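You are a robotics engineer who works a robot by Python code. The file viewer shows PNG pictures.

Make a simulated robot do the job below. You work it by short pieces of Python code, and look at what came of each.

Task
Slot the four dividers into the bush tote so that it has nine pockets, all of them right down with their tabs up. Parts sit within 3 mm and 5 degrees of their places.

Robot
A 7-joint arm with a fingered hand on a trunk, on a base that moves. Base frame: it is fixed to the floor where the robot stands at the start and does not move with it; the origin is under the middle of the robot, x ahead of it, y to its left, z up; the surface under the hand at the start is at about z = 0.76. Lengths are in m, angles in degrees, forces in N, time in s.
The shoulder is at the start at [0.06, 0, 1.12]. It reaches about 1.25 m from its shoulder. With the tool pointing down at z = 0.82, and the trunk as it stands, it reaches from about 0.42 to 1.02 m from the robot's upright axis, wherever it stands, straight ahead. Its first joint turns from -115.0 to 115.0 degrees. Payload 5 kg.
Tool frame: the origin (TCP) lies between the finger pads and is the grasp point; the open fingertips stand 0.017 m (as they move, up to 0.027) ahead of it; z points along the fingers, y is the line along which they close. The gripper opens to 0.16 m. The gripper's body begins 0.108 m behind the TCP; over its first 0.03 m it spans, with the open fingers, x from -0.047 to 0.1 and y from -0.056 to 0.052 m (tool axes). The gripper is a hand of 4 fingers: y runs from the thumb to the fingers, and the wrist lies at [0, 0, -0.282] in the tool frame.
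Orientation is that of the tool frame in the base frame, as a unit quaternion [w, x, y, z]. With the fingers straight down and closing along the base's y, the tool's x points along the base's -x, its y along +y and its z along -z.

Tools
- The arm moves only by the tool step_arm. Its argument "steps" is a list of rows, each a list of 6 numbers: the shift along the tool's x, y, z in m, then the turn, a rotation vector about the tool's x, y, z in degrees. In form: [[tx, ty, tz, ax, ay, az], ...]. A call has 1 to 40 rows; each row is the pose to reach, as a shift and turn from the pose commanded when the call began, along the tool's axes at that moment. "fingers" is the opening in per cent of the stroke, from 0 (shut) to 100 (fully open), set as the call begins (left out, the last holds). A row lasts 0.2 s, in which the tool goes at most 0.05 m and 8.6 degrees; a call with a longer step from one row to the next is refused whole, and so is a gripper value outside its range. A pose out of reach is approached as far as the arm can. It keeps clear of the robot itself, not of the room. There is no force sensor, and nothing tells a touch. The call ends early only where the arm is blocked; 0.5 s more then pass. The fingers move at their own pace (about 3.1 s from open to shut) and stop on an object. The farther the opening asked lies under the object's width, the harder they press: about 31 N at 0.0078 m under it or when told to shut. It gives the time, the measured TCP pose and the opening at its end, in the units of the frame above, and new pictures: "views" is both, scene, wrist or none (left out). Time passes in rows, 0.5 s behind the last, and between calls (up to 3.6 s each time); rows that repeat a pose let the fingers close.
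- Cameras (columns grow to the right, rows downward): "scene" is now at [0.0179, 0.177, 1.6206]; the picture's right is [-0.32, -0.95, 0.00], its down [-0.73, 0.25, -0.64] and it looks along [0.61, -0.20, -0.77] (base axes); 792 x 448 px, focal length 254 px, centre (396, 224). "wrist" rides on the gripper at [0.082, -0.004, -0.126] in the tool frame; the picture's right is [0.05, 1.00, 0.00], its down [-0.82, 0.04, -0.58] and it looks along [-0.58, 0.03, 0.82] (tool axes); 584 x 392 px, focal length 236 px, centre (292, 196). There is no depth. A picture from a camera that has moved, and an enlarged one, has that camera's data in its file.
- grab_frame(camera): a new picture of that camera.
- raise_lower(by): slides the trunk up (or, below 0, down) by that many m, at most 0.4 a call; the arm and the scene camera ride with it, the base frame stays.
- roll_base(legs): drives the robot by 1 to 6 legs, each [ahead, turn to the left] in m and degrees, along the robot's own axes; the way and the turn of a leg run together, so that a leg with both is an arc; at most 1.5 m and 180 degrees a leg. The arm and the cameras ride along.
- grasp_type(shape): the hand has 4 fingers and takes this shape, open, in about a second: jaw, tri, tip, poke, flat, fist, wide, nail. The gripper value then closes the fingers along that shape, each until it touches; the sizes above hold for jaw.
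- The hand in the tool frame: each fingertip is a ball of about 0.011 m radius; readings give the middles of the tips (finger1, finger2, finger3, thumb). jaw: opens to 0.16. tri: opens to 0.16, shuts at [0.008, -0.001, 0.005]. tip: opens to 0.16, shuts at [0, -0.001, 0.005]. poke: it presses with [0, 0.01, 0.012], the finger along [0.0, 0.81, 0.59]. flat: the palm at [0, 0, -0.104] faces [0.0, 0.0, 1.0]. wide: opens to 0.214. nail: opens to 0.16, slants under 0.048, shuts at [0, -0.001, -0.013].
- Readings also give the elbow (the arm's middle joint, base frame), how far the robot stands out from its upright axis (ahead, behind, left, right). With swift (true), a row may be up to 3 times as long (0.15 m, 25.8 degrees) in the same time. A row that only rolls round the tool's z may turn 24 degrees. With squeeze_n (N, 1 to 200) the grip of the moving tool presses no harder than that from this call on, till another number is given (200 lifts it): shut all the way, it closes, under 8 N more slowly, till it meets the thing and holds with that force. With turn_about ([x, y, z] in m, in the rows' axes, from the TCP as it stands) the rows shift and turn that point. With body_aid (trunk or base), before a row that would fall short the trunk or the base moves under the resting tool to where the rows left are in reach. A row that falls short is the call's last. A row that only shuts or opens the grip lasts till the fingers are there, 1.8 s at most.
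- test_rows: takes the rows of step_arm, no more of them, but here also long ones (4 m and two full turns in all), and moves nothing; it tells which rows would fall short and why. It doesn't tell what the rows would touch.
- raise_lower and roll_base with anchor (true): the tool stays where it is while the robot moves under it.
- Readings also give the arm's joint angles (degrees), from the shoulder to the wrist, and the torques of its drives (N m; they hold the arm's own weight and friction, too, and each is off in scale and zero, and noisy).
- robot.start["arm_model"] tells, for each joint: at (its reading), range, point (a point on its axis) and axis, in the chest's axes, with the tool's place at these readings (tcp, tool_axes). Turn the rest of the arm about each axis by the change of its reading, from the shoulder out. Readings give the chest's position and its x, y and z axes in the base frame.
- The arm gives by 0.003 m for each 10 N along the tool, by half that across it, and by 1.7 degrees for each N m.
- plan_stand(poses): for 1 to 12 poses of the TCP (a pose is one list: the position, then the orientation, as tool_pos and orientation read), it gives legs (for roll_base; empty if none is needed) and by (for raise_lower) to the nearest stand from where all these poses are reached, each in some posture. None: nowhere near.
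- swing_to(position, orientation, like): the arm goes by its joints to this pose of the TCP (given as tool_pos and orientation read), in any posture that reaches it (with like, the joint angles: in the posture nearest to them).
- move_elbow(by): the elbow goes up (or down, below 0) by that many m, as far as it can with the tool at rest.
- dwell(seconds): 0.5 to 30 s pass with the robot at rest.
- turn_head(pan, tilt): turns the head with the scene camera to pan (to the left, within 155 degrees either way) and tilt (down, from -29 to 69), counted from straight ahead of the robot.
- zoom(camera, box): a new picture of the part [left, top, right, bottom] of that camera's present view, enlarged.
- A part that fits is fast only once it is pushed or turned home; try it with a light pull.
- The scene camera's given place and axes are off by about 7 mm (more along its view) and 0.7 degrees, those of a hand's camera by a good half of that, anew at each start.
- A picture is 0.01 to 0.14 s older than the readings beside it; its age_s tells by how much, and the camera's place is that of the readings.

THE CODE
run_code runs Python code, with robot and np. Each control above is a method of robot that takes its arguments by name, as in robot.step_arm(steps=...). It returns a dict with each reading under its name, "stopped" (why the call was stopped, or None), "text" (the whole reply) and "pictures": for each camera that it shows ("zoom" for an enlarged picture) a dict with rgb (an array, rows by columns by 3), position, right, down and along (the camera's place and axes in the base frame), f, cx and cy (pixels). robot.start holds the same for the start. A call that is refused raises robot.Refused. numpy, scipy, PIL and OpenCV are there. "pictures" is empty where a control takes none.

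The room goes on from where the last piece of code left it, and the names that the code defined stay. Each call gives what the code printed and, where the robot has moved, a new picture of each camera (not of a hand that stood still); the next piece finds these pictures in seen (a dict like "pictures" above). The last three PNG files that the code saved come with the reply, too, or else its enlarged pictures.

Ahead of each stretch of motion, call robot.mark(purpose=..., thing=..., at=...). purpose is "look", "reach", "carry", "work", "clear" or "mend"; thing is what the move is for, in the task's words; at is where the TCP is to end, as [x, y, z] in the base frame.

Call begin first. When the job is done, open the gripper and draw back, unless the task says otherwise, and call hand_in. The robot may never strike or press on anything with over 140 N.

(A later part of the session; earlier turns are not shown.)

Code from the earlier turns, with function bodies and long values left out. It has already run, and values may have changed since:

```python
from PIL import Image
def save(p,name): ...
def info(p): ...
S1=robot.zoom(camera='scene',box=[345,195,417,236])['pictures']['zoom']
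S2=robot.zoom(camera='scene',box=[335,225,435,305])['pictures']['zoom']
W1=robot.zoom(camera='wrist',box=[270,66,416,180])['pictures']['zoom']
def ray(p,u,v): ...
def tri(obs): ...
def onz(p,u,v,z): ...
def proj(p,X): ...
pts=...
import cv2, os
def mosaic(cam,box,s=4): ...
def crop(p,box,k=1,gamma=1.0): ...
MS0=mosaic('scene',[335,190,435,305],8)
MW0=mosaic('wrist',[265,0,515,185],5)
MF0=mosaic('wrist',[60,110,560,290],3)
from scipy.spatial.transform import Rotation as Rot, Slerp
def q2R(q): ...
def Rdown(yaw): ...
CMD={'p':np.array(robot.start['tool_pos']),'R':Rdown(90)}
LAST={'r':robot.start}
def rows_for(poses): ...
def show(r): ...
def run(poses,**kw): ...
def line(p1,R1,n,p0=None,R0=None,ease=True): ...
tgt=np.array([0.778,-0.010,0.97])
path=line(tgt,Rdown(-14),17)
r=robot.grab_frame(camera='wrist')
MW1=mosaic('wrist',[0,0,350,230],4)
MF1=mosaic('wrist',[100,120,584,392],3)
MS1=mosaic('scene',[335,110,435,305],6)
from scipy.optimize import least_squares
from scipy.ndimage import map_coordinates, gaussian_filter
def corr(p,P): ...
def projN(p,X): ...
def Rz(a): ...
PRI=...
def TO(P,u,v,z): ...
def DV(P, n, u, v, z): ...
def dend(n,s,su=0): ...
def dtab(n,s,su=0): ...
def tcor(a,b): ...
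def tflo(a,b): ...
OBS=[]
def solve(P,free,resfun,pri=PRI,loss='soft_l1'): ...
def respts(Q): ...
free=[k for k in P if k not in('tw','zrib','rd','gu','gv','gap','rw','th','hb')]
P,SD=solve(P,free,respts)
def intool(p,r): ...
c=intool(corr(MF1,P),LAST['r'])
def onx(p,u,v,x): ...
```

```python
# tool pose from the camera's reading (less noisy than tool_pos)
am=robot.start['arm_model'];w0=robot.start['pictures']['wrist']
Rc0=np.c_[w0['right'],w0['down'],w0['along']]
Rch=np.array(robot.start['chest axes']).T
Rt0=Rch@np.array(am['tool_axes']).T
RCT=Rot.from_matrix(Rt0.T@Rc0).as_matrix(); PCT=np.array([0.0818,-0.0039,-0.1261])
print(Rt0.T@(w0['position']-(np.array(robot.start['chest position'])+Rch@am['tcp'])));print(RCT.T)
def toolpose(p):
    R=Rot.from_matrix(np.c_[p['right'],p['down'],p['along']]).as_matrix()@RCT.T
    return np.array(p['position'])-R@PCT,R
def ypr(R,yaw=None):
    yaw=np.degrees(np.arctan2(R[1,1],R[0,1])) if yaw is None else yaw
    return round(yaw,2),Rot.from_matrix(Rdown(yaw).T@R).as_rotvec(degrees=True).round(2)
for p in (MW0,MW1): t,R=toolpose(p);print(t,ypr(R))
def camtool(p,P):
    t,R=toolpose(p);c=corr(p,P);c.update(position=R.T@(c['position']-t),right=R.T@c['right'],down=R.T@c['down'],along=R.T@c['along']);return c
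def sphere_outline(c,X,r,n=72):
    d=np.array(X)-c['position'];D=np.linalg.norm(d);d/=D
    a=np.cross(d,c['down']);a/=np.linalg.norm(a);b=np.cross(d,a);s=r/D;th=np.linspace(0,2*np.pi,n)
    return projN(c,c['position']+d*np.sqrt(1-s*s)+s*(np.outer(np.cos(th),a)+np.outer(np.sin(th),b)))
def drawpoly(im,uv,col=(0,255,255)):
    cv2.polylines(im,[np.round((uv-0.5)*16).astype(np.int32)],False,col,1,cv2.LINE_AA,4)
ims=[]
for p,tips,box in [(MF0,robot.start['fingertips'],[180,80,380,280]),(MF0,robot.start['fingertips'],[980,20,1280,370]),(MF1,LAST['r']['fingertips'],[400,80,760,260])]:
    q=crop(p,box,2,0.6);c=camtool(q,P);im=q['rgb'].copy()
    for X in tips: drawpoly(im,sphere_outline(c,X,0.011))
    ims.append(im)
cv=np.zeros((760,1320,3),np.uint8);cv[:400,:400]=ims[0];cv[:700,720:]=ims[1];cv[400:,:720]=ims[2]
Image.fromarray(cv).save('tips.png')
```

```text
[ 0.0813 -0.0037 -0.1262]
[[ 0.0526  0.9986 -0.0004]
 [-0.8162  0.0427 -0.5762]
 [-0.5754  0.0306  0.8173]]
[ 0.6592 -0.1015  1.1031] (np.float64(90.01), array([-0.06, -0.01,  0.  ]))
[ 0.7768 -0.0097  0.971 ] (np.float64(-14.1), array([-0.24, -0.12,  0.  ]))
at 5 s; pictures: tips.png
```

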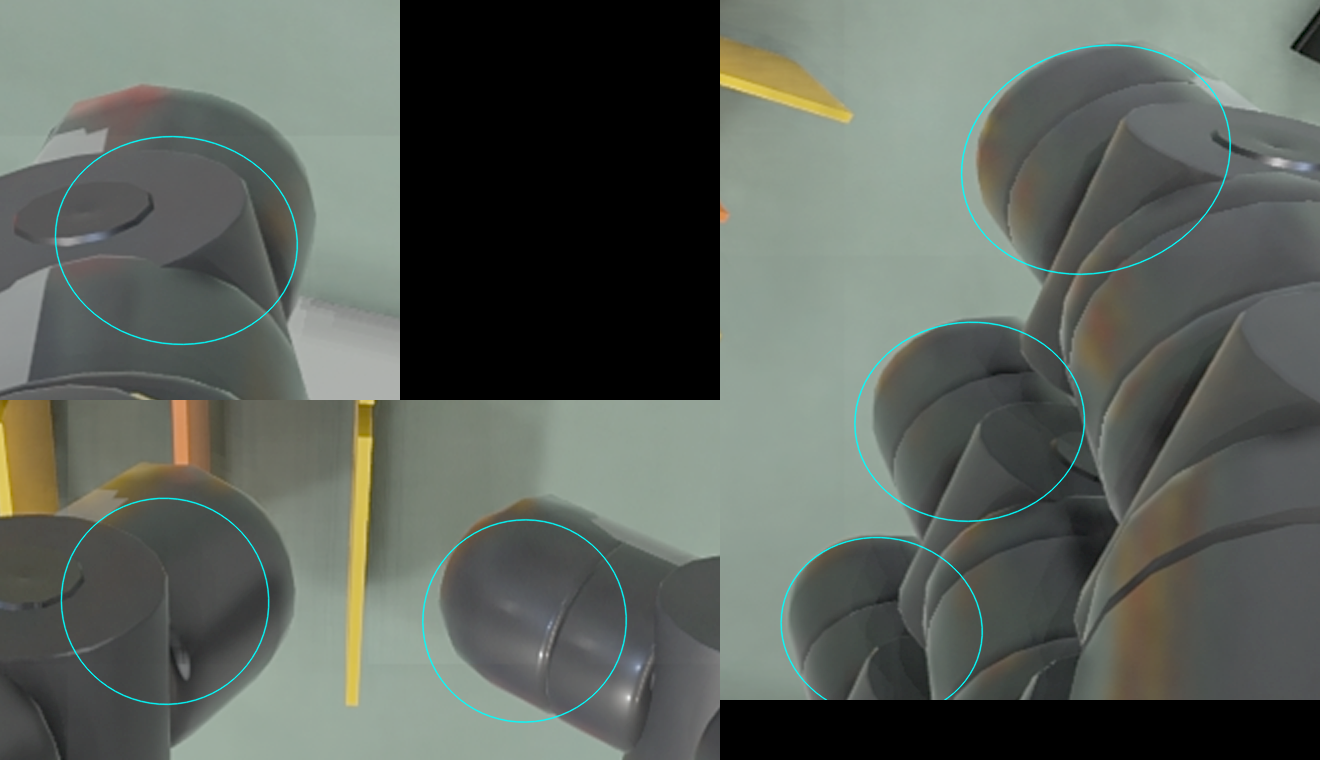

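```python
P.update(rf=0.011,rt=0.013);PRI['rf']=(0.0108,0.0004);PRI['rt']=(0.013,0.0006)
SPH=[]
def addsph(p,X,rk,pts_,box,off): SPH.append((p,np.array(X),rk,(np.array(pts_,float)-off)/2+box))
addsph(MF0,[-0.0005,-0.0922,0.004],'rt',[(180,88),(240,108),(285,145),(308,185),(315,215),(310,260)],(180,80),(0,0))
addsph(MF0,[0.03,0.0903,0.0066],'rf',[(1100,45),(1040,63),(1000,95),(979,135),(978,175),(992,212)],(980,20),(720,0))
addsph(MF0,[0,0.0901,0.0066],'rf',[(965,319),(920,335),(890,360),(874,400),(878,435)],(980,20),(720,0))
addsph(MF0,[-0.03,0.0903,0.0066],'rf',[(865,537),(825,553),(800,578),(789,612),(793,645)],(980,20),(720,0))
addsph(MF1,[0,-0.021,0.004],'rt',[(215,472),(255,503),(283,542),(294,590),(285,635)],(400,80),(0,400))
addsph(MF1,[0,0.0187,0.0058],'rf',[(500,507),(468,530),(447,560),(440,592),(449,635),(475,668)],(400,80),(0,400))
def ressph(Q):
    o=[]
    for p,X,rk,uv in SPH:
        c=camtool(p,Q)
        for u,v in uv:
            o0,d=ray(c,u,v);o.append((np.linalg.norm(np.cross(X-o0,d))-Q[rk])/0.0015)
    return np.array(o)
OBS=[o for o in OBS if not(o[0] is MW0 and o[2]==(205,390))]
P,SD=solve(P,free+['rf','rt'],lambda Q:np.r_[respts(Q),ressph(Q)])
for k in SD: print(k,round(P[k],4),'+-',round(SD[k],4),end='; ')
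print(ressph(P)*1.5)
def wire(P,divs=('O1','Y1','O2','Y2')):
    L=[];A,B,tw=P['A'],P['B'],P['tw']
    for a,b,z in ((A,B,P['ztop']),(A-tw,B-tw,P['ztop']),(A-tw,B-tw,P['zfl'])):
        L.append([TO(P,s*a,t*b,z) for s,t in((1,1),(1,-1),(-1,-1),(-1,1),(1,1))])
    g,rw=P['gap']/2,P['rw']
    prof=[(g,P['zfl']),(g,P['zrib']-P.get('fh',0.006)),(g+rw-P.get('ft',0.001),P['zrib']),(g+rw,P['zrib']),(g+rw,P['zfl'])]
    for s in(1,-1):
        for t in(1,-1):
            for e in(1,-1):
                L.append([TO(P,t*P['gu']+e*w,s*(B-tw-P['rd']),z) for w,z in prof])
                L.append([TO(P,s*(A-tw-P['rd']),t*P['gv']+e*w,z) for w,z in prof])
    for n in divs:
        l=P['L'+n[0]];tb=P['tabw']
        for su in(1,-1): L.append([DV(P,n,su*P['th']/2,v,z) for v,z in((-l,-P['hb']),(-l,0),(-tb,0),(-tb,P['tabh']),(tb,P['tabh']),(tb,0),(l,0),(l,-P['hb']))])
    return [np.array(l) for l in L]
def overlay(p,P,name,L=None,gamma=0.7):
    c=corr(p,P);im=(255*(p['rgb']/255.)**gamma).astype(np.uint8).copy()
    for l in (wire(P) if L is None else L):
        if ((l-c['position'])@c['along']).min()>0.02: drawpoly(im,projN(c,l))
    Image.fromarray(im).save(name)
P['zrib']=P['ztop']-0.012;P['hb']=0.05
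overlay(crop(MS0,[100,300,720,780],2),P,'o1.png');overlay(MW1,P,'o2.png');overlay(MW0,P,'o3.png')
```

```text
srx -0.5081 +- 0.2119; sry 0.7613 +- 0.2216; srz -0.1797 +- 0.2394; stx 0.0023 +- 0.0043; sty 0.0008 +- 0.0039; stz -0.0004 +- 0.005; wrx 0.1762 +- 0.183; wry -0.2239 +- 0.1423; wrz -0.4726 +- 0.2263; wtx -0.0011 +- 0.0008; wty 0.0026 +- 0.0008; wtz 0.0015 +- 0.0011; Tx 0.5016 +- 0.0014; Ty 0.0458 +- 0.0014; Tyaw -13.0692 +- 0.2676; A 0.0987 +- 0.0007; B 0.1188 +- 0.0007; ztop 0.8296 +- 0.0018; zfl 0.7644 +- 0.0023; LY 0.1141 +- 0.0006; LO 0.0944 +- 0.0005; tabw 0.016 +- 0.0002; tabh 0.0151 +- 0.0005; zb 0.8146 +- 0.0018; O1x 0.6616 +- 0.0008; O1y 0.0086 +- 0.0007; O1yaw -13.0555 +- 0.3827; O1lean 0.186 +- 1.2827; Y1x 0.7003 +- 0.0007; Y1y -0.0005 +- 0.0006; Y1yaw -12.9017 +- 0.3239; Y1lean 0.3839 +- 1.2442; O2x 0.7391 +- 0.0006; O2y -0.0094 +- 0.0004; O2yaw -12.9547 +- 0.3394; O2lean -0.0192 +- 1.1927; Y2x 0.7777 +- 0.0005; Y2y -0.0185 +- 0.0004; Y2yaw -12.9038 +- 0.3368; Y2lean 0.1796 +- 1.2601; rf 0.0106 +- 0.0004; rt 0.0132 +- 0.0005; [ 0.4955  0.289   0.1022  0.0055  0.0249  0.0896 -0.1087  0.1401  0.247
  0.0961 -0.2501 -0.3725 -0.2205 -0.1958 -0.0584 -0.2346 -0.4643 -0.4587
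 -0.3919 -0.145   0.0308  0.2433  0.2987 -0.0984  0.0481  0.1524  0.0495
  0.3824  0.16    0.115  -0.0857 -0.4582 -0.7856]
at 5 s; pictures: o1.png, o2.png, o3.png
```

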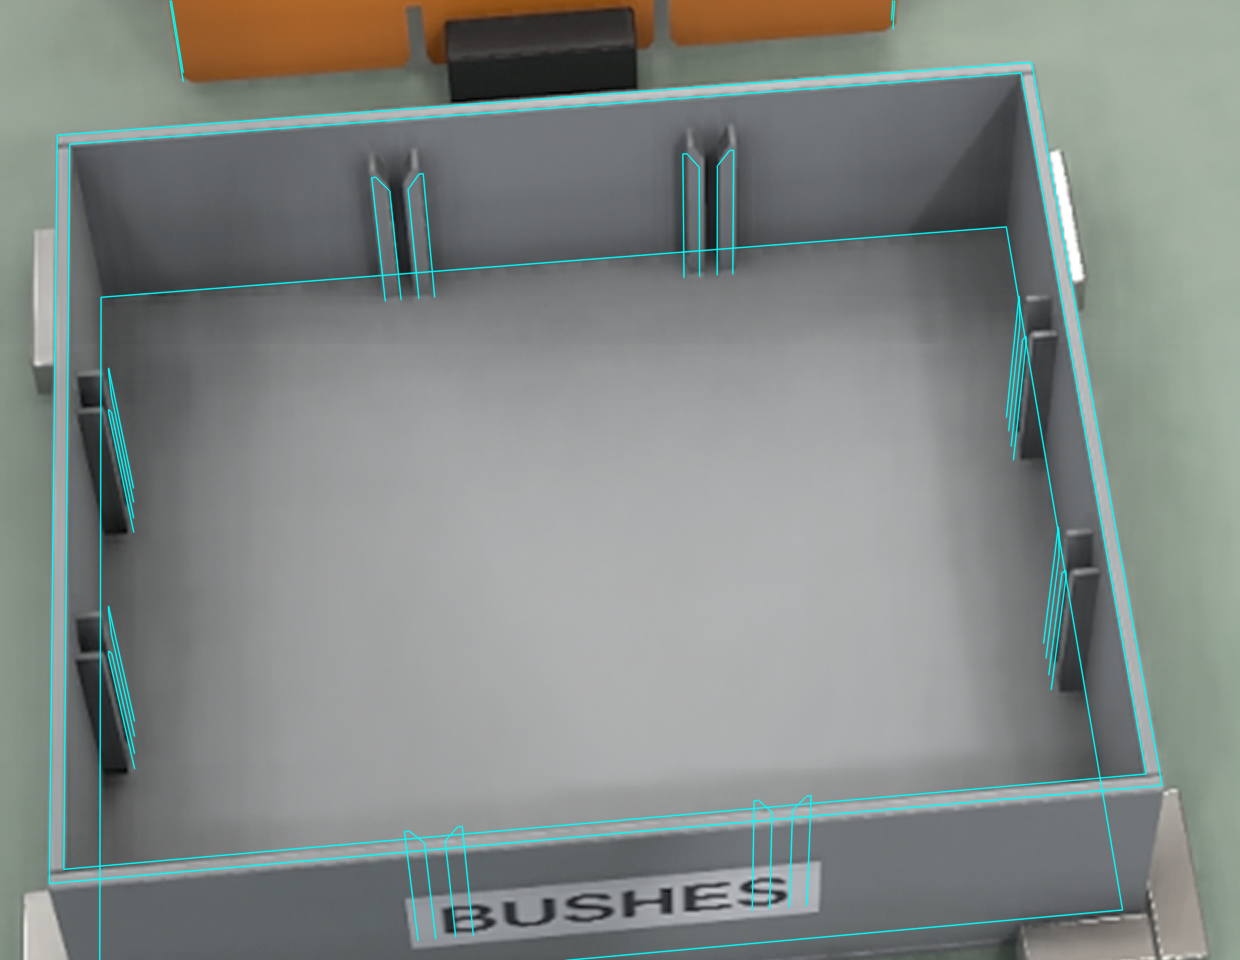

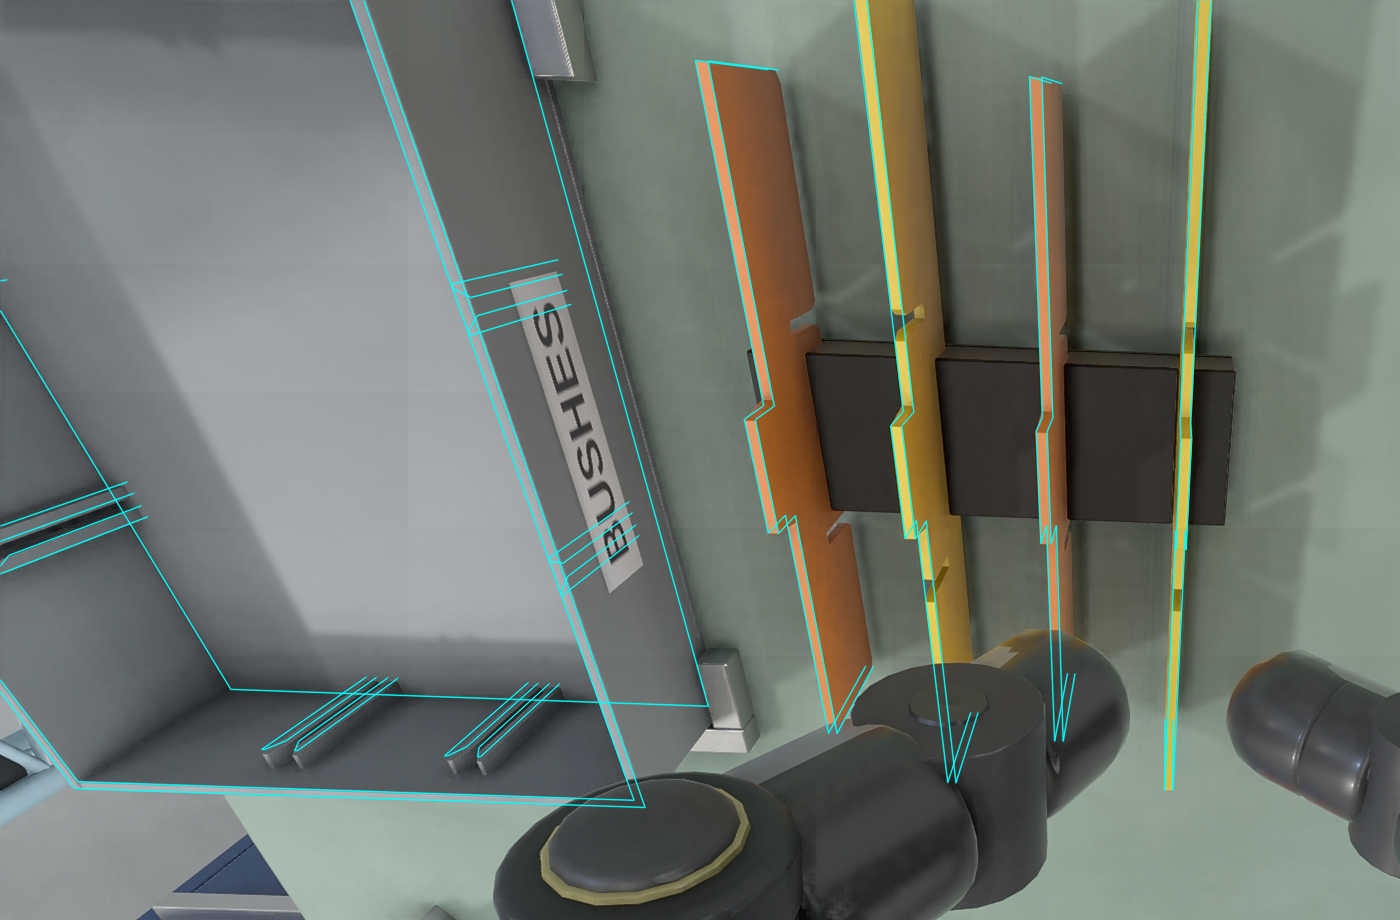

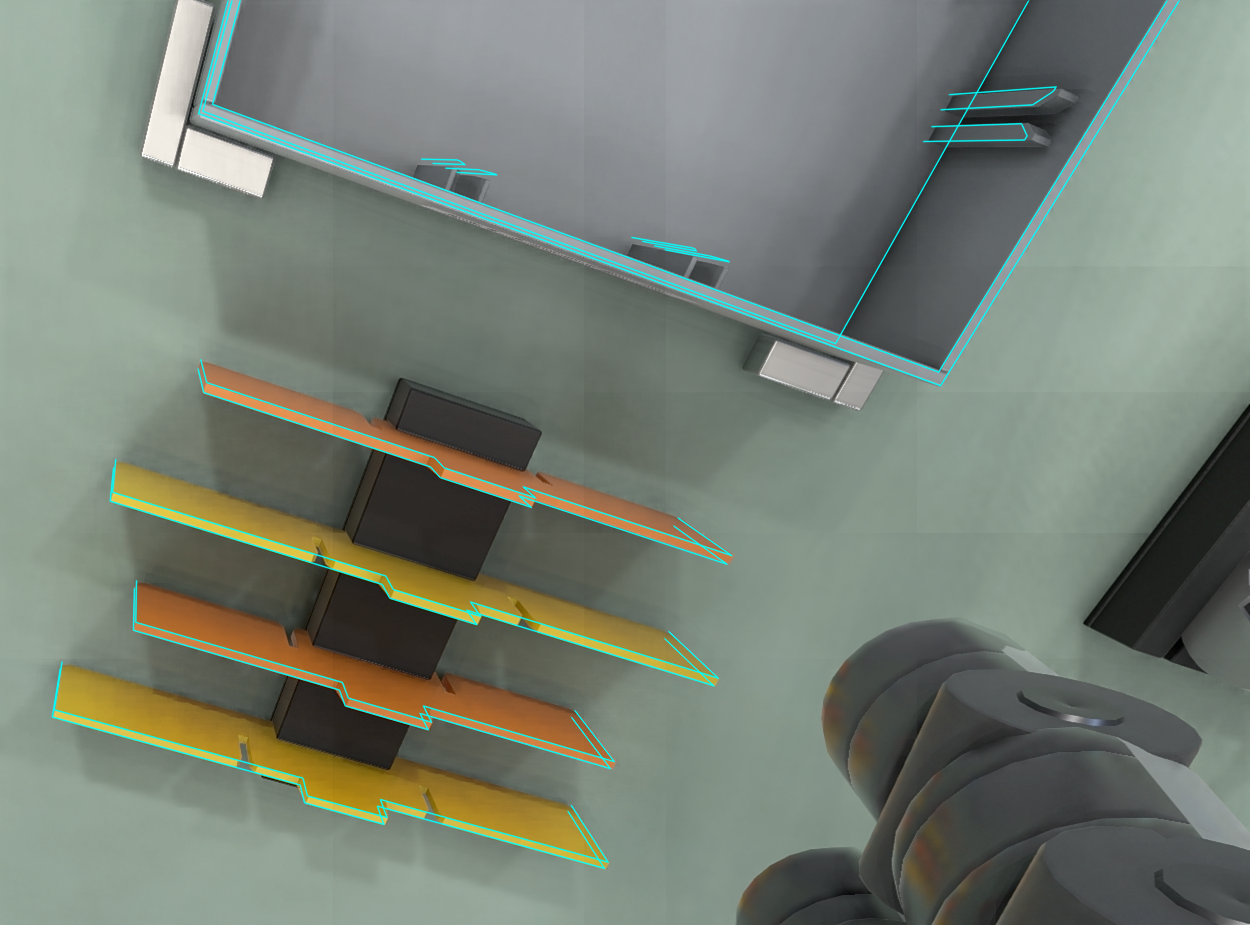

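```python
P.update(rd=0.006,zrib=0.8155,zfl=0.7635,fh=0.007,ft=0.001,gap=0.0045,gu=0.0318,gv=0.0383)
def sm(p):
    if 'sm' not in p: p['sm']=np.stack([gaussian_filter(p['rgb'][...,i].astype(float),1.0) for i in range(3)],-1)
    return p['sm']
def info(p): return {a:b for a,b in p.items() if a not in('rgb','sm')}
def findedges(p,P,seg,w,n=12,t0=0.05,t1=0.95,thr=1.5,sign=0):
    c=corr(p,P);a,b=seg(P);ts=np.linspace(t0,t1,n);uv=projN(c,a+np.outer(ts,b-a));d=uv[-1]-uv[0];d/=np.linalg.norm(d);nr=np.array([-d[1],d[0]])
    im=sm(p);H,W=im.shape[:2];ss=np.arange(-w-1,w+1.01,0.25);out=[]
    for q in uv:
        if not(w+4<q[0]<W-w-4 and w+4<q[1]<H-w-4): continue
        pr=0
        for k in(-3,-1.5,0,1.5,3):
            xy=q+k*d+np.outer(ss,nr)-0.5
            pr=pr+np.stack([map_coordinates(im[...,i],[xy[:,1],xy[:,0]],order=1) for i in range(3)],-1)/5
        g=np.linalg.norm(pr[8:]-pr[:-8],axis=1)/2;i=g.argmax()
        if g[i]<thr or i==0 or i==len(g)-1: continue
        out.append(q+ss[4+i]*nr)
    return np.array(out)
def resedges(Q,E):
    o=[];cache={}
    for p,seg,uv,s in E:
        if id(p) not in cache: cache[id(p)]=corr(p,Q)
        a,b=projN(cache[id(p)],np.array(seg(Q)));d=(b-a)/np.linalg.norm(b-a)
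        o.append(((uv-a)@np.array([-d[1],d[0]]))/s)
    return np.concatenate(o)
def rimu(s,inner,t0=-1,t1=1): # wall at u=s*A
    return lambda P:(TO(P,s*(P['A']-inner*P['tw']),t0*P['B'],P['ztop']),TO(P,s*(P['A']-inner*P['tw']),t1*P['B'],P['ztop']))
def rimv(s,inner,t0=-1,t1=1):
    return lambda P:(TO(P,t0*P['A'],s*(P['B']-inner*P['tw']),P['ztop']),TO(P,t1*P['A'],s*(P['B']-inner*P['tw']),P['ztop']))
def dtop(n,su,t0,t1): return lambda P:(DV(P,n,su*P['th']/2,t0*P['L'+n[0]],0),DV(P,n,su*P['th']/2,t1*P['L'+n[0]],0))
def ribv(s,t,e,outer): # groove in wall v=s*B at u=t*gu
    def f(P):
        u=t*P['gu']+e*(P['gap']/2+outer*P['rw']);v=s*(P['B']-P['tw']-P['rd']);return TO(P,u,v,P['zfl']+0.004),TO(P,u,v,P['zrib']-P['fh']-0.002)
    return f
def ribu(s,t,e,outer):
    def f(P):
        v=t*P['gv']+e*(P['gap']/2+outer*P['rw']);u=s*(P['A']-P['tw']-P['rd']);return TO(P,u,v,P['zfl']+0.004),TO(P,u,v,P['zrib']-P['fh']-0.002)
    return f
SEG=[]
for i in(0,1):
    for s in(1,-1): SEG+=[(MS0,rimu(s,i),2),(MS0,rimv(s,i),2)]
    SEG+=[(MW0,rimv(1,i,0.2,1),3),(MW1,rimv(-1,i,-1,0.7),2.5),(MW1,rimu(1,i,-0.85,0.8),3),(MW1,rimu(-1,i,-1,-0.5),3)]
SEG+=[(MW0,rimu(1,1),3)]
for n in('O1','Y1','O2','Y2'):
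    for t0,t1 in((-1,-0.4),(0.4,1)):
        SEG+=[(MS0,dtop(n,1,t0,t1),2.5),(MW0,dtop(n,1,t0,t1),3)]
        if t0>0 or n in('O1','Y2'): SEG+=[(MW1,dtop(n,su,t0 if t0>0 else -0.9,t1),3) for su in(1,-1)]
for t in(1,-1):
    for e in(1,-1):
        SEG+=[(MS0,ribu(1,t,e,0),2.5),(MW1,ribv(-1,t,e,0),2.5)]
for e in(1,-1): SEG+=[(MW0,ribv(1,1,e,0),3),(MW0,ribv(1,1,e,1),3),(MW1,ribu(-1,-1,e,0),3)]
def collect(SEG,P,s=1.5):
    E=[]
    for p,seg,w in SEG:
        uv=findedges(p,P,seg,w,n=8)
        if len(uv)>=3:E.append((p,seg,uv,s))
    return E
# rib tops, picked by hand in the scene mosaic
def ribtop(s,t,e): return lambda P:TO(P,t*P['gu']+e*(P['gap']/2+P['rw']-0.0005),s*(P['B']-P['tw']-P['rd']/2),P['zrib'])
for f,uv in[(ribtop(-1,1,1),(1038,298)),(ribtop(-1,1,-1),(1044,334)),(ribtop(-1,-1,1),(1079,533)),(ribtop(-1,-1,-1),(1086,571)),(ribtop(1,1,1),(90,374)),(ribtop(1,1,-1),(91,410)),(ribtop(1,-1,1),(89,615)),(ribtop(1,-1,-1),(90,655))]:
    OBS.append((MS0,f,(uv[0]/2+100,uv[1]/2+300),1.5))
for f,uv in[(ribtop(-1,-1,-1),(267,760)),(ribtop(-1,-1,1),(297,761)),(ribtop(-1,1,-1),(452,766)),(ribtop(-1,1,1),(482,767))]: OBS.append((MW1,f,uv,1.5))
for f,uv in[(ribtop(1,1,-1),(1068,95)),(ribtop(1,1,1),(1042,138))]: OBS.append((MW0,f,uv,1.5))
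free=[k for k in P if k not in('hb','fh','ft')]
for it in range(3):
    E=collect(SEG,P)
    P,SD=solve(P,free,lambda Q:np.r_[respts(Q),ressph(Q),resedges(Q,E)])
print(len(E),len(SEG),np.std(resedges(P,E))*1.5)
for k in SD: print(k,round(P[k],4),'+-',round(SD[k],4),end='; ')
overlay(crop(MS0,[100,50,720,780],1.7),P,'o1.png');overlay(MW1,P,'o2.png')
```

```text
59 59 0.43891061187061564
srx -0.4852 +- 0.1035; sry 0.6505 +- 0.176; srz -0.1765 +- 0.1964; stx 0.0045 +- 0.0037; sty 0.002 +- 0.002; stz -0.004 +- 0.003; wrx 0.2876 +- 0.0771; wry -0.2829 +- 0.1383; wrz -0.5017 +- 0.2046; wtx -0.0007 +- 0.0007; wty 0.0029 +- 0.0006; wtz 0.0014 +- 0.0011; Tx 0.5001 +- 0.0009; Ty 0.046 +- 0.0012; Tyaw -13.0001 +- 0.2441; A 0.0997 +- 0.0003; B 0.1193 +- 0.0004; tw 0.0032 +- 0.0001; ztop 0.8287 +- 0.0011; zfl 0.7631 +- 0.0015; zrib 0.8169 +- 0.0011; rd 0.0066 +- 0.0002; gu 0.0325 +- 0.0002; gv 0.039 +- 0.0002; gap 0.0038 +- 0.0001; rw 0.004 +- 0.0001; LY 0.1145 +- 0.0004; LO 0.0948 +- 0.0004; th 0.003 +- 0.0001; tabw 0.016 +- 0.0002; tabh 0.0156 +- 0.0004; zb 0.8133 +- 0.0011; O1x 0.661 +- 0.0006; O1y 0.0088 +- 0.0006; O1yaw -12.9921 +- 0.2494; O1lean 0.6191 +- 0.8993; Y1x 0.7001 +- 0.0005; Y1y -0.0003 +- 0.0005; Y1yaw -12.9417 +- 0.2511; Y1lean 0.4485 +- 0.9164; O2x 0.739 +- 0.0004; O2y -0.0093 +- 0.0004; O2yaw -12.9537 +- 0.2561; O2lean 0.1069 +- 0.937; Y2x 0.7778 +- 0.0004; Y2y -0.0184 +- 0.0004; Y2yaw -13.0486 +- 0.2494; Y2lean 0.1165 +- 0.9639; rf 0.0105 +- 0.0004; rt 0.0133 +- 0.0005;
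at 5 s; pictures: o1.png, o2.png
```

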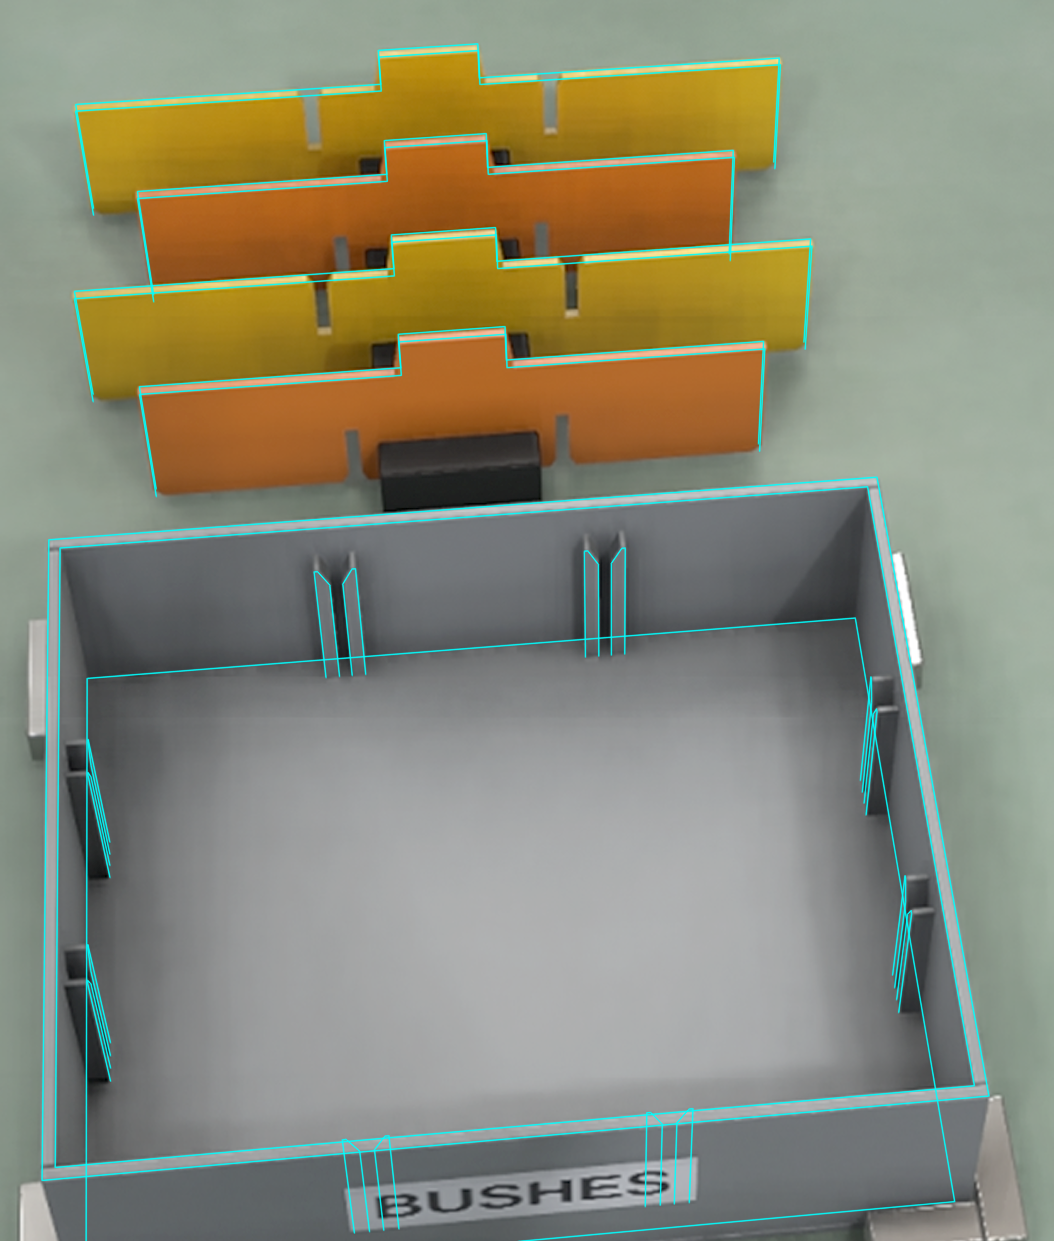

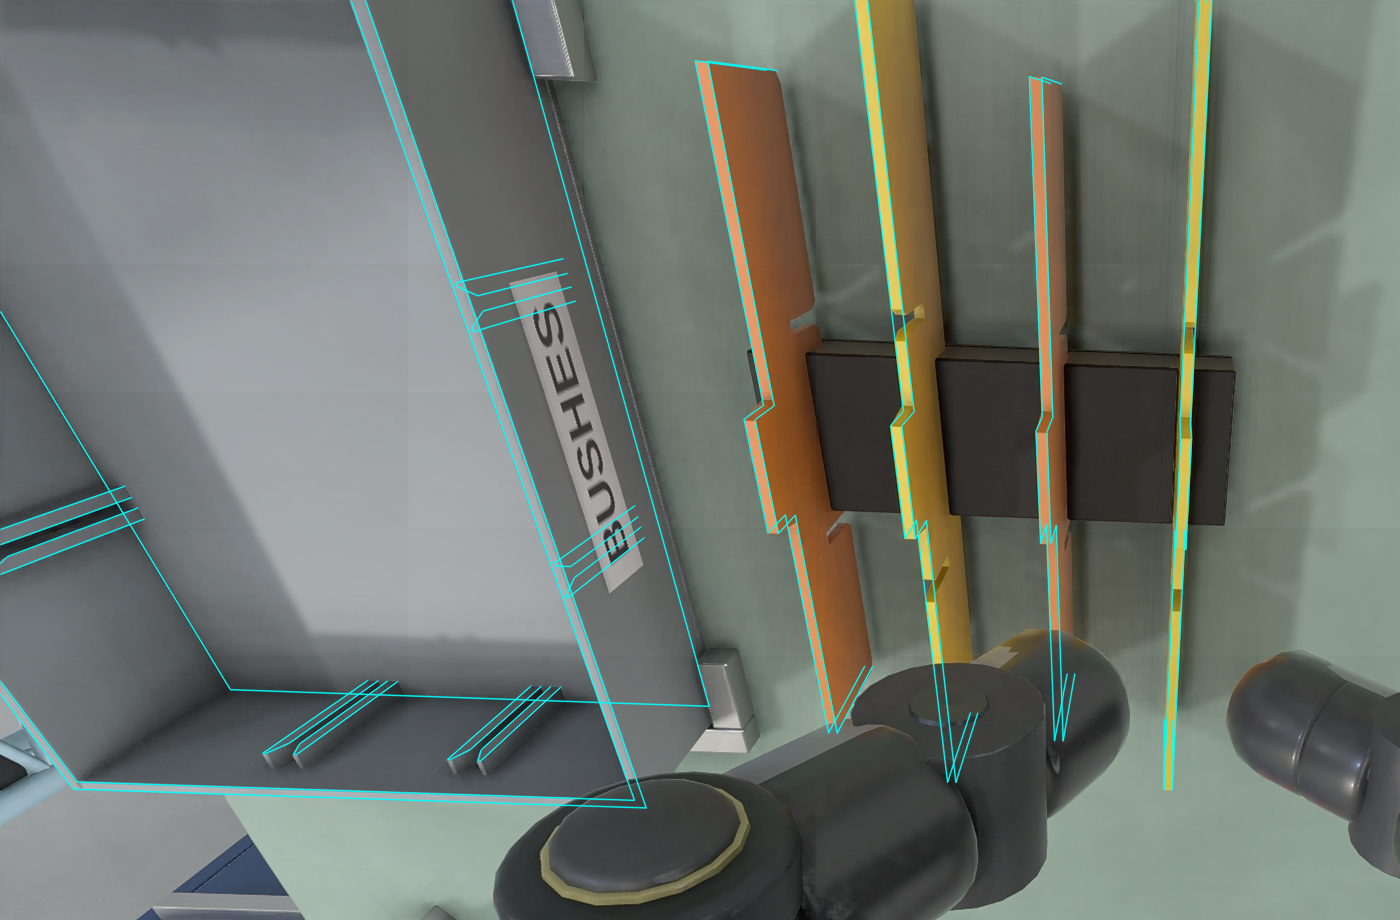

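```python
def Rx(a): return Rot.from_euler('x',a,degrees=True).as_matrix()
def now():
    p=robot.grab_frame(camera='wrist')['pictures']['wrist'];return toolpose(p)
PIN=np.array([0,-0.0003,0.005])
def grasp_pose(n,depth=0.0075,tilt=-4):
    R=Rdown(P[n+'yaw'])@Rx(tilt);c=DV(P,n,0,0,P['tabh']-depth);return c-R@PIN,R
def tocmd(p,R,k=1.0):
    t,Ra=now();dR=Rot.from_matrix(CMD['R']@Ra.T).as_rotvec()*k
    return p+(CMD['p']-t)*k,Rot.from_rotvec(dR).as_matrix()@R
def report(p=None,R=None):
    t,Ra=now();print('actual',t,ypr(Ra),'minus cmd',(t-CMD['p'])*1000,Rot.from_matrix(CMD['R'].T@Ra).as_rotvec(degrees=True))
    if p is not None: print('  error in tool axes mm',R.T@(t-p)*1000,'deg',Rot.from_matrix(R.T@Ra).as_rotvec(degrees=True))
gp,gR=grasp_pose('Y2');print(gp)
pre=gp+[0,0,0.026]
pc,Rc=tocmd(pre,gR,0.5)
r=run(line(pc,Rc,7),fingers=7)
report(pre,gR)
MW2=mosaic('wrist',[130,0,430,300],3);MS2=mosaic('scene',[345,160,420,240],8)
overlay(MW2,P,'o1.png');overlay(MS2,P,'o2.png')
```

```text
[ 0.7778 -0.0184  0.8263]
stopped None t 6.8 pos [0.7775, -0.0199, 0.8528] q [0.024, 0.782, 0.623, 0.019] w 0.0121
 tips [[0.0297, 0.1252, -0.0151], [0.0002, 0.0162, 0.0065], [-0.0295, 0.1255, -0.0151], [0.0002, -0.0177, 0.0044]]
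 joints [1.1, 42.6, -0.2, 97.1, -1.0, 36.7, 12.5] tq [0.56, -42.28, 0.47, -12.03, -0.21, -0.35, 0.13] chest [0.0007, -0.0002, 1.12]
actual [ 0.7767 -0.0205  0.8524] (np.float64(-13.04), array([-3.54, -0.15,  0.  ])) minus cmd [-1.6164 -1.9087  0.5648] [ 0.3421 -0.2157  0.0327]
  error in tool axes mm [-2.2551 -0.515  -0.11  ] deg [ 0.4603 -0.1528 -0.0136]
at 7 s; pictures: scene, wrist, o1.png, o2.png
```

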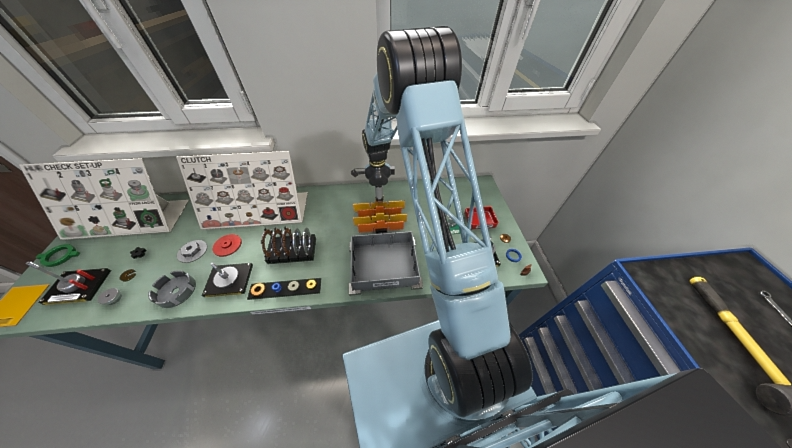

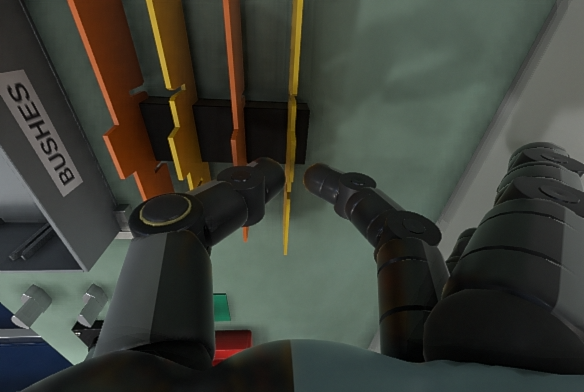

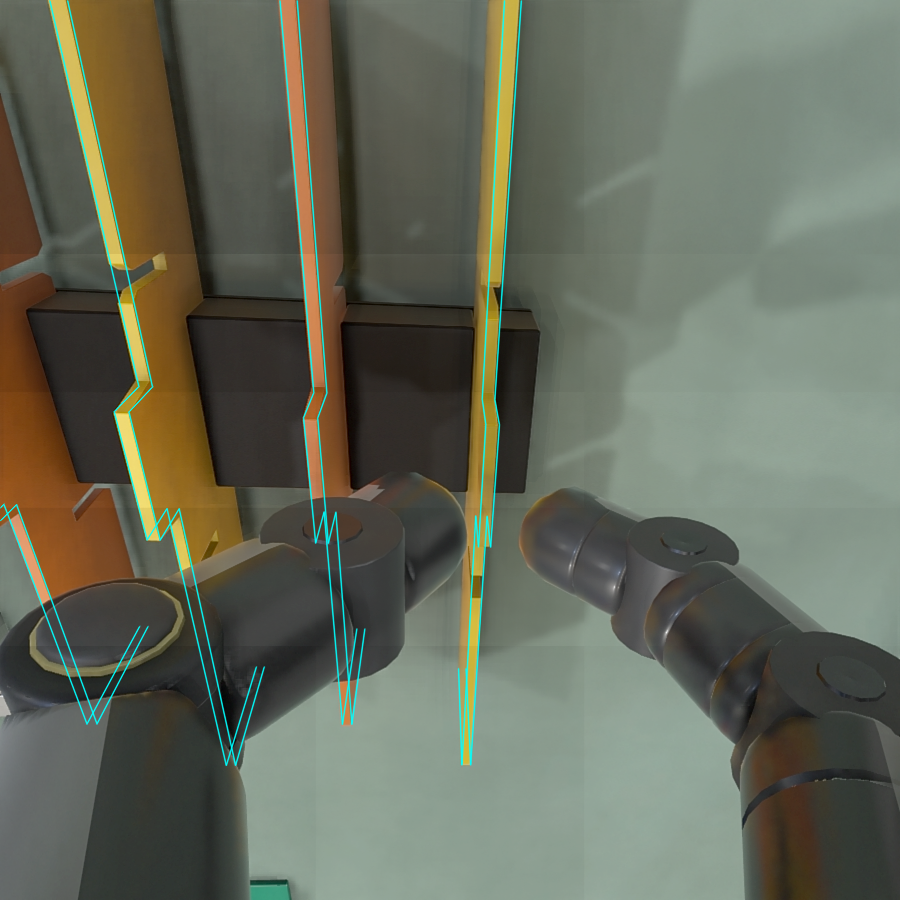

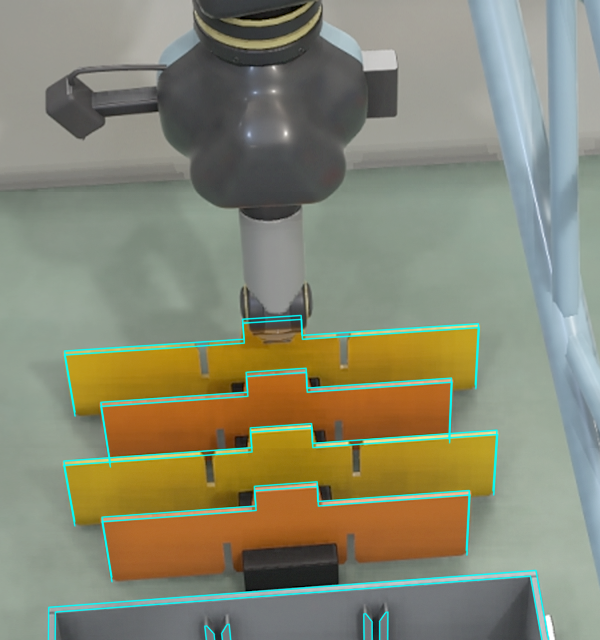

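```python
pc,Rc=tocmd(gp,gR,0.8)
r=run(line(pc,Rc,4))
report(gp,gR)
t,Ra=now();e=gR.T@(t-gp)
if abs(e[1])<0.0015 and abs(e[0])<0.004 and abs(e[2])<0.002:
    r=run([(CMD['p'],CMD['R'])],fingers=0)
    report(gp,gR)
MW3=mosaic('wrist',[130,0,430,300],3)
overlay(MW3,P,'o1.png')
```

```text
stopped None t 8.1 pos [0.7806, -0.0171, 0.8277] q [0.029, 0.782, 0.622, 0.022] w 0.0121
 tips [[0.0297, 0.1252, -0.0151], [0.0002, 0.0162, 0.0065], [-0.0295, 0.1255, -0.0151], [0.0002, -0.0177, 0.0044]]
 joints [0.7, 44.7, -0.5, 97.2, -1.1, 34.1, 12.9] tq [0.7, -40.11, 0.55, -12.18, 0.0, -0.19, -0.13] chest [0.0003, -0.0001, 1.12]
actual [ 0.7801 -0.0173  0.8269] (np.float64(-13.09), array([-4.12, -0.06,  0.  ])) minus cmd [ 1.0101 -0.483   1.0126] [ 0.1491 -0.2328  0.0702]
  error in tool axes mm [ 1.537   2.0422 -0.4193] deg [-0.1245 -0.0598  0.045 ]
at 8 s; pictures: scene, wrist, o1.png
```

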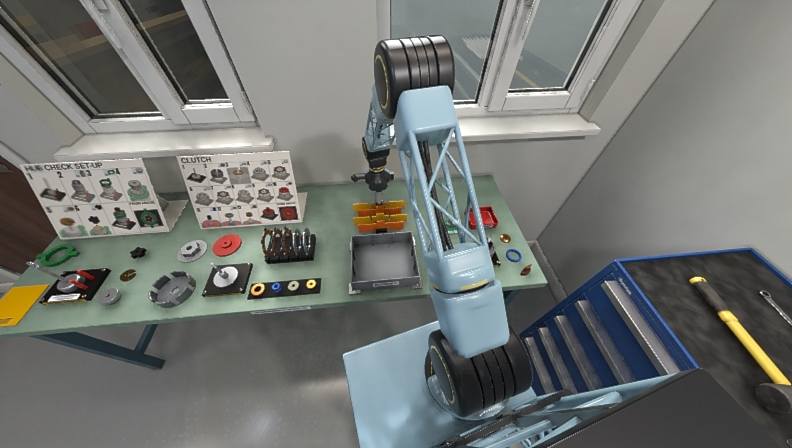

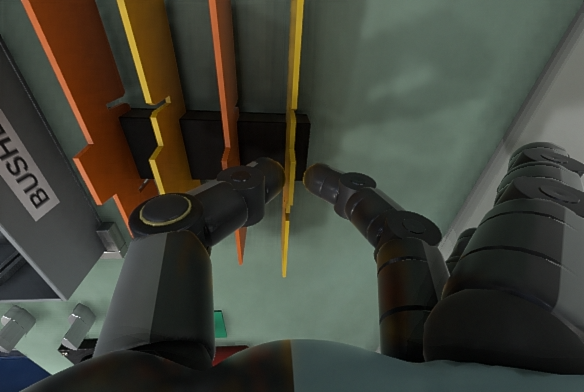

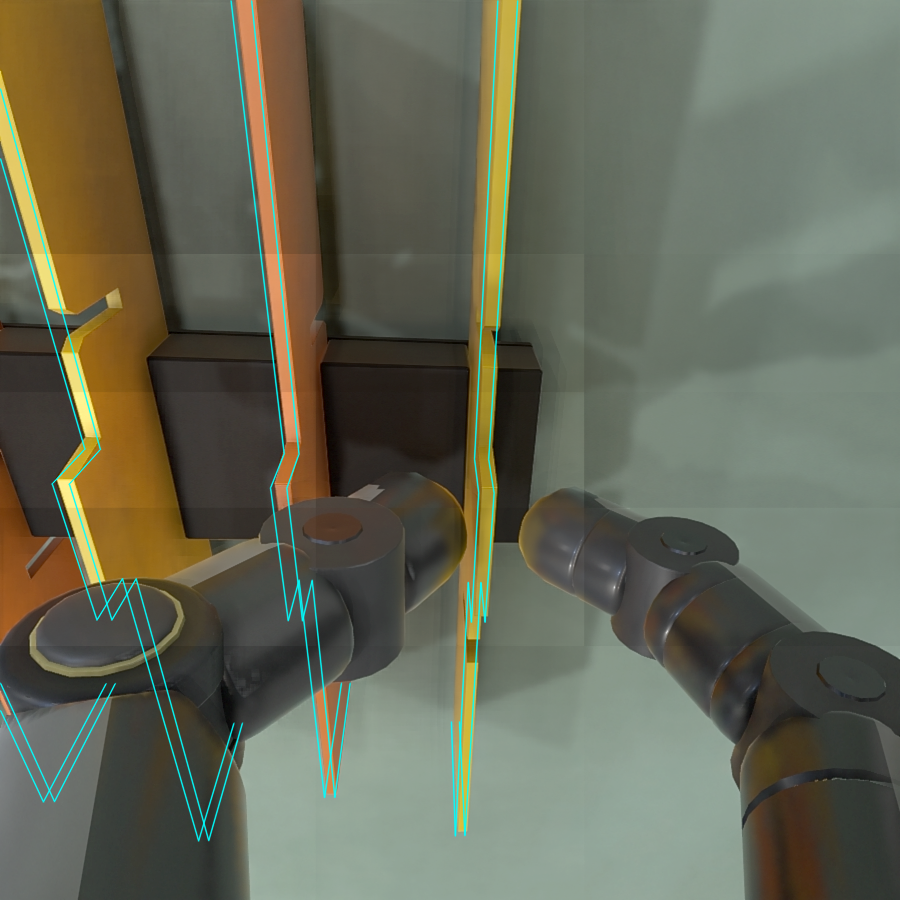

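```python
pc,Rc=tocmd(gp,gR,0.85)
r=run(line(pc,CMD['R'],1))
report(gp,gR)
r=run([(CMD['p'],CMD['R'])],fingers=0)
report(gp,gR)
MW3=mosaic('wrist',[130,0,430,300],3)
overlay(MW3,P,'o1.png')
```

```text
stopped None t 8.5 pos [0.7775, -0.017, 0.827] q [0.029, 0.782, 0.622, 0.022] w 0.0121
 tips [[0.0297, 0.1252, -0.0151], [0.0002, 0.0162, 0.0065], [-0.0295, 0.1255, -0.0151], [0.0002, -0.0177, 0.0044]]
 joints [0.7, 44.6, -0.5, 97.5, -1.1, 33.8, 12.9] tq [1.31, -41.77, 0.64, -11.34, -0.1, -0.19, 0.09] chest [0.0004, -0.0001, 1.12]
actual [ 0.7785 -0.0171  0.8257] (np.float64(-13.08), array([-4.07, -0.11,  0.  ])) minus cmd [1.6295 0.8399 0.1895] [ 0.2031 -0.2881  0.0588]
  error in tool axes mm [1.3923 0.4208 0.7023] deg [-0.0705 -0.1152  0.0337]
stopped None t 9.6 pos [0.7774, -0.017, 0.8268] q [0.029, 0.782, 0.622, 0.022] w 0.0
 tips [[0.0309, 0.1203, -0.0104], [-0.0002, 0.0096, 0.006], [-0.0307, 0.12, -0.0112], [0.0001, -0.0108, 0.0035]]
 joints [0.7, 44.7, -0.5, 97.5, -1.1, 33.8, 12.9] tq [0.37, -41.07, 0.68, -12.8, -0.12, -0.25, -0.13] chest [0.0005, -0.0001, 1.12]
actual [ 0.7785 -0.0171  0.8255] (np.float64(-13.08), array([-4.04, -0.11,  0.  ])) minus cmd [ 1.56    0.8506 -0.0142] [ 0.2341 -0.2904  0.0603]
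  error in tool axes mm [1.387  0.3366 0.9006] deg [-0.0395 -0.1175  0.0352]
at 10 s; pictures: scene, wrist, o1.png
```

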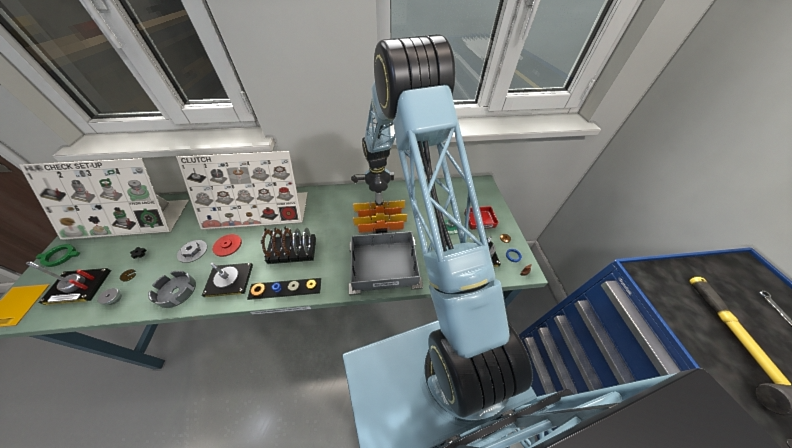

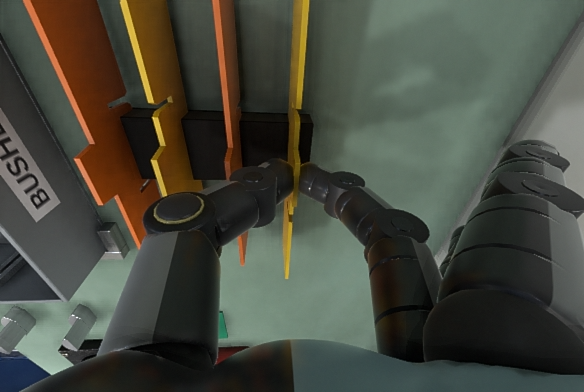

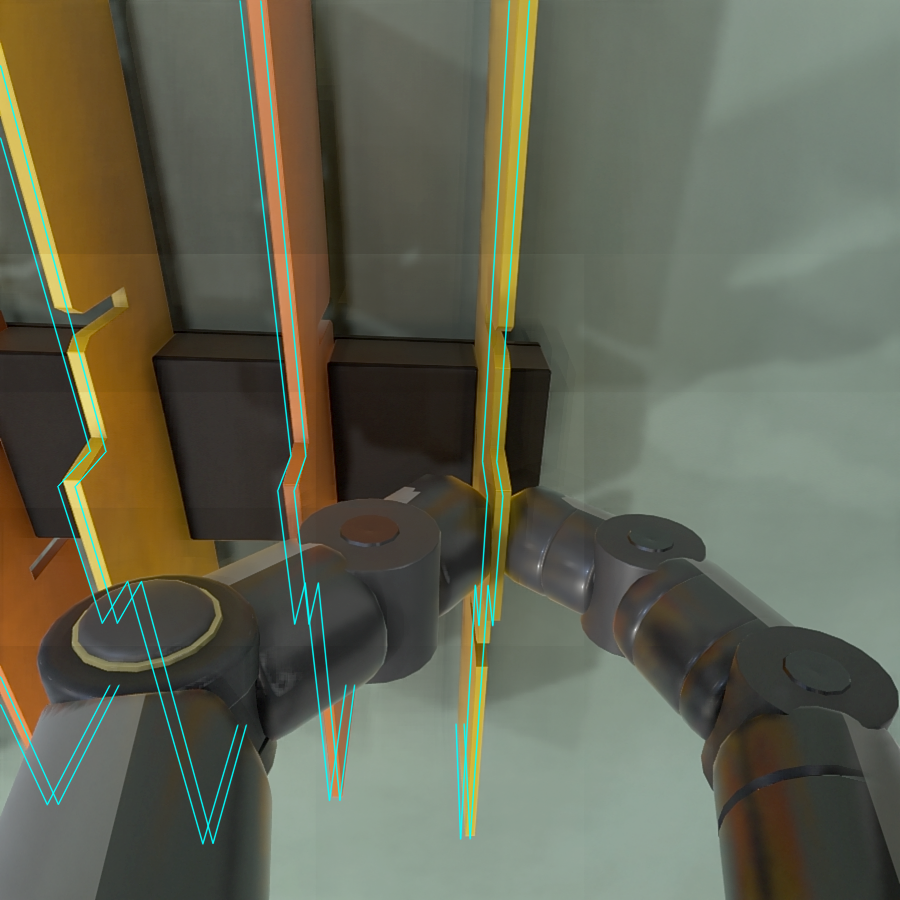

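```python
robot.mark(purpose='carry',thing='first yellow divider',at=[float(v) for v in TO(P,P['gu'],0,0.826)])
tg,Rg=now()
r=run(line(CMD['p']+[0,0,0.088],CMD['R'],8))
report()
MW4=mosaic('wrist',[130,0,430,300],3);MS4=mosaic('scene',[340,160,430,250],8)
save(MW4,'o1.png');save(MS4,'o2.png')
```

```text
stopped None t 11.7 pos [0.7783, -0.0202, 0.9154] q [0.029, 0.782, 0.622, 0.023] w 0.0
 tips [[0.0303, 0.1005, 0.0023], [0.0, 0.0093, 0.0049], [-0.03, 0.0953, 0.0036], [0.0001, -0.0095, 0.0039]]
 joints [0.9, 37.5, -0.5, 97.0, -0.9, 41.3, 12.4] tq [0.81, -39.14, 0.82, -13.33, 0.01, -0.26, -0.01] chest [0.0006, -0.0001, 1.12]
actual [ 0.7765 -0.0197  0.9157] (np.float64(-13.12), array([-4.21, -0.07,  0.  ])) minus cmd [-0.4028 -1.7335  2.2593] [ 0.0665 -0.2478  0.0925]
at 12 s; pictures: scene, wrist, o1.png, o2.png
```

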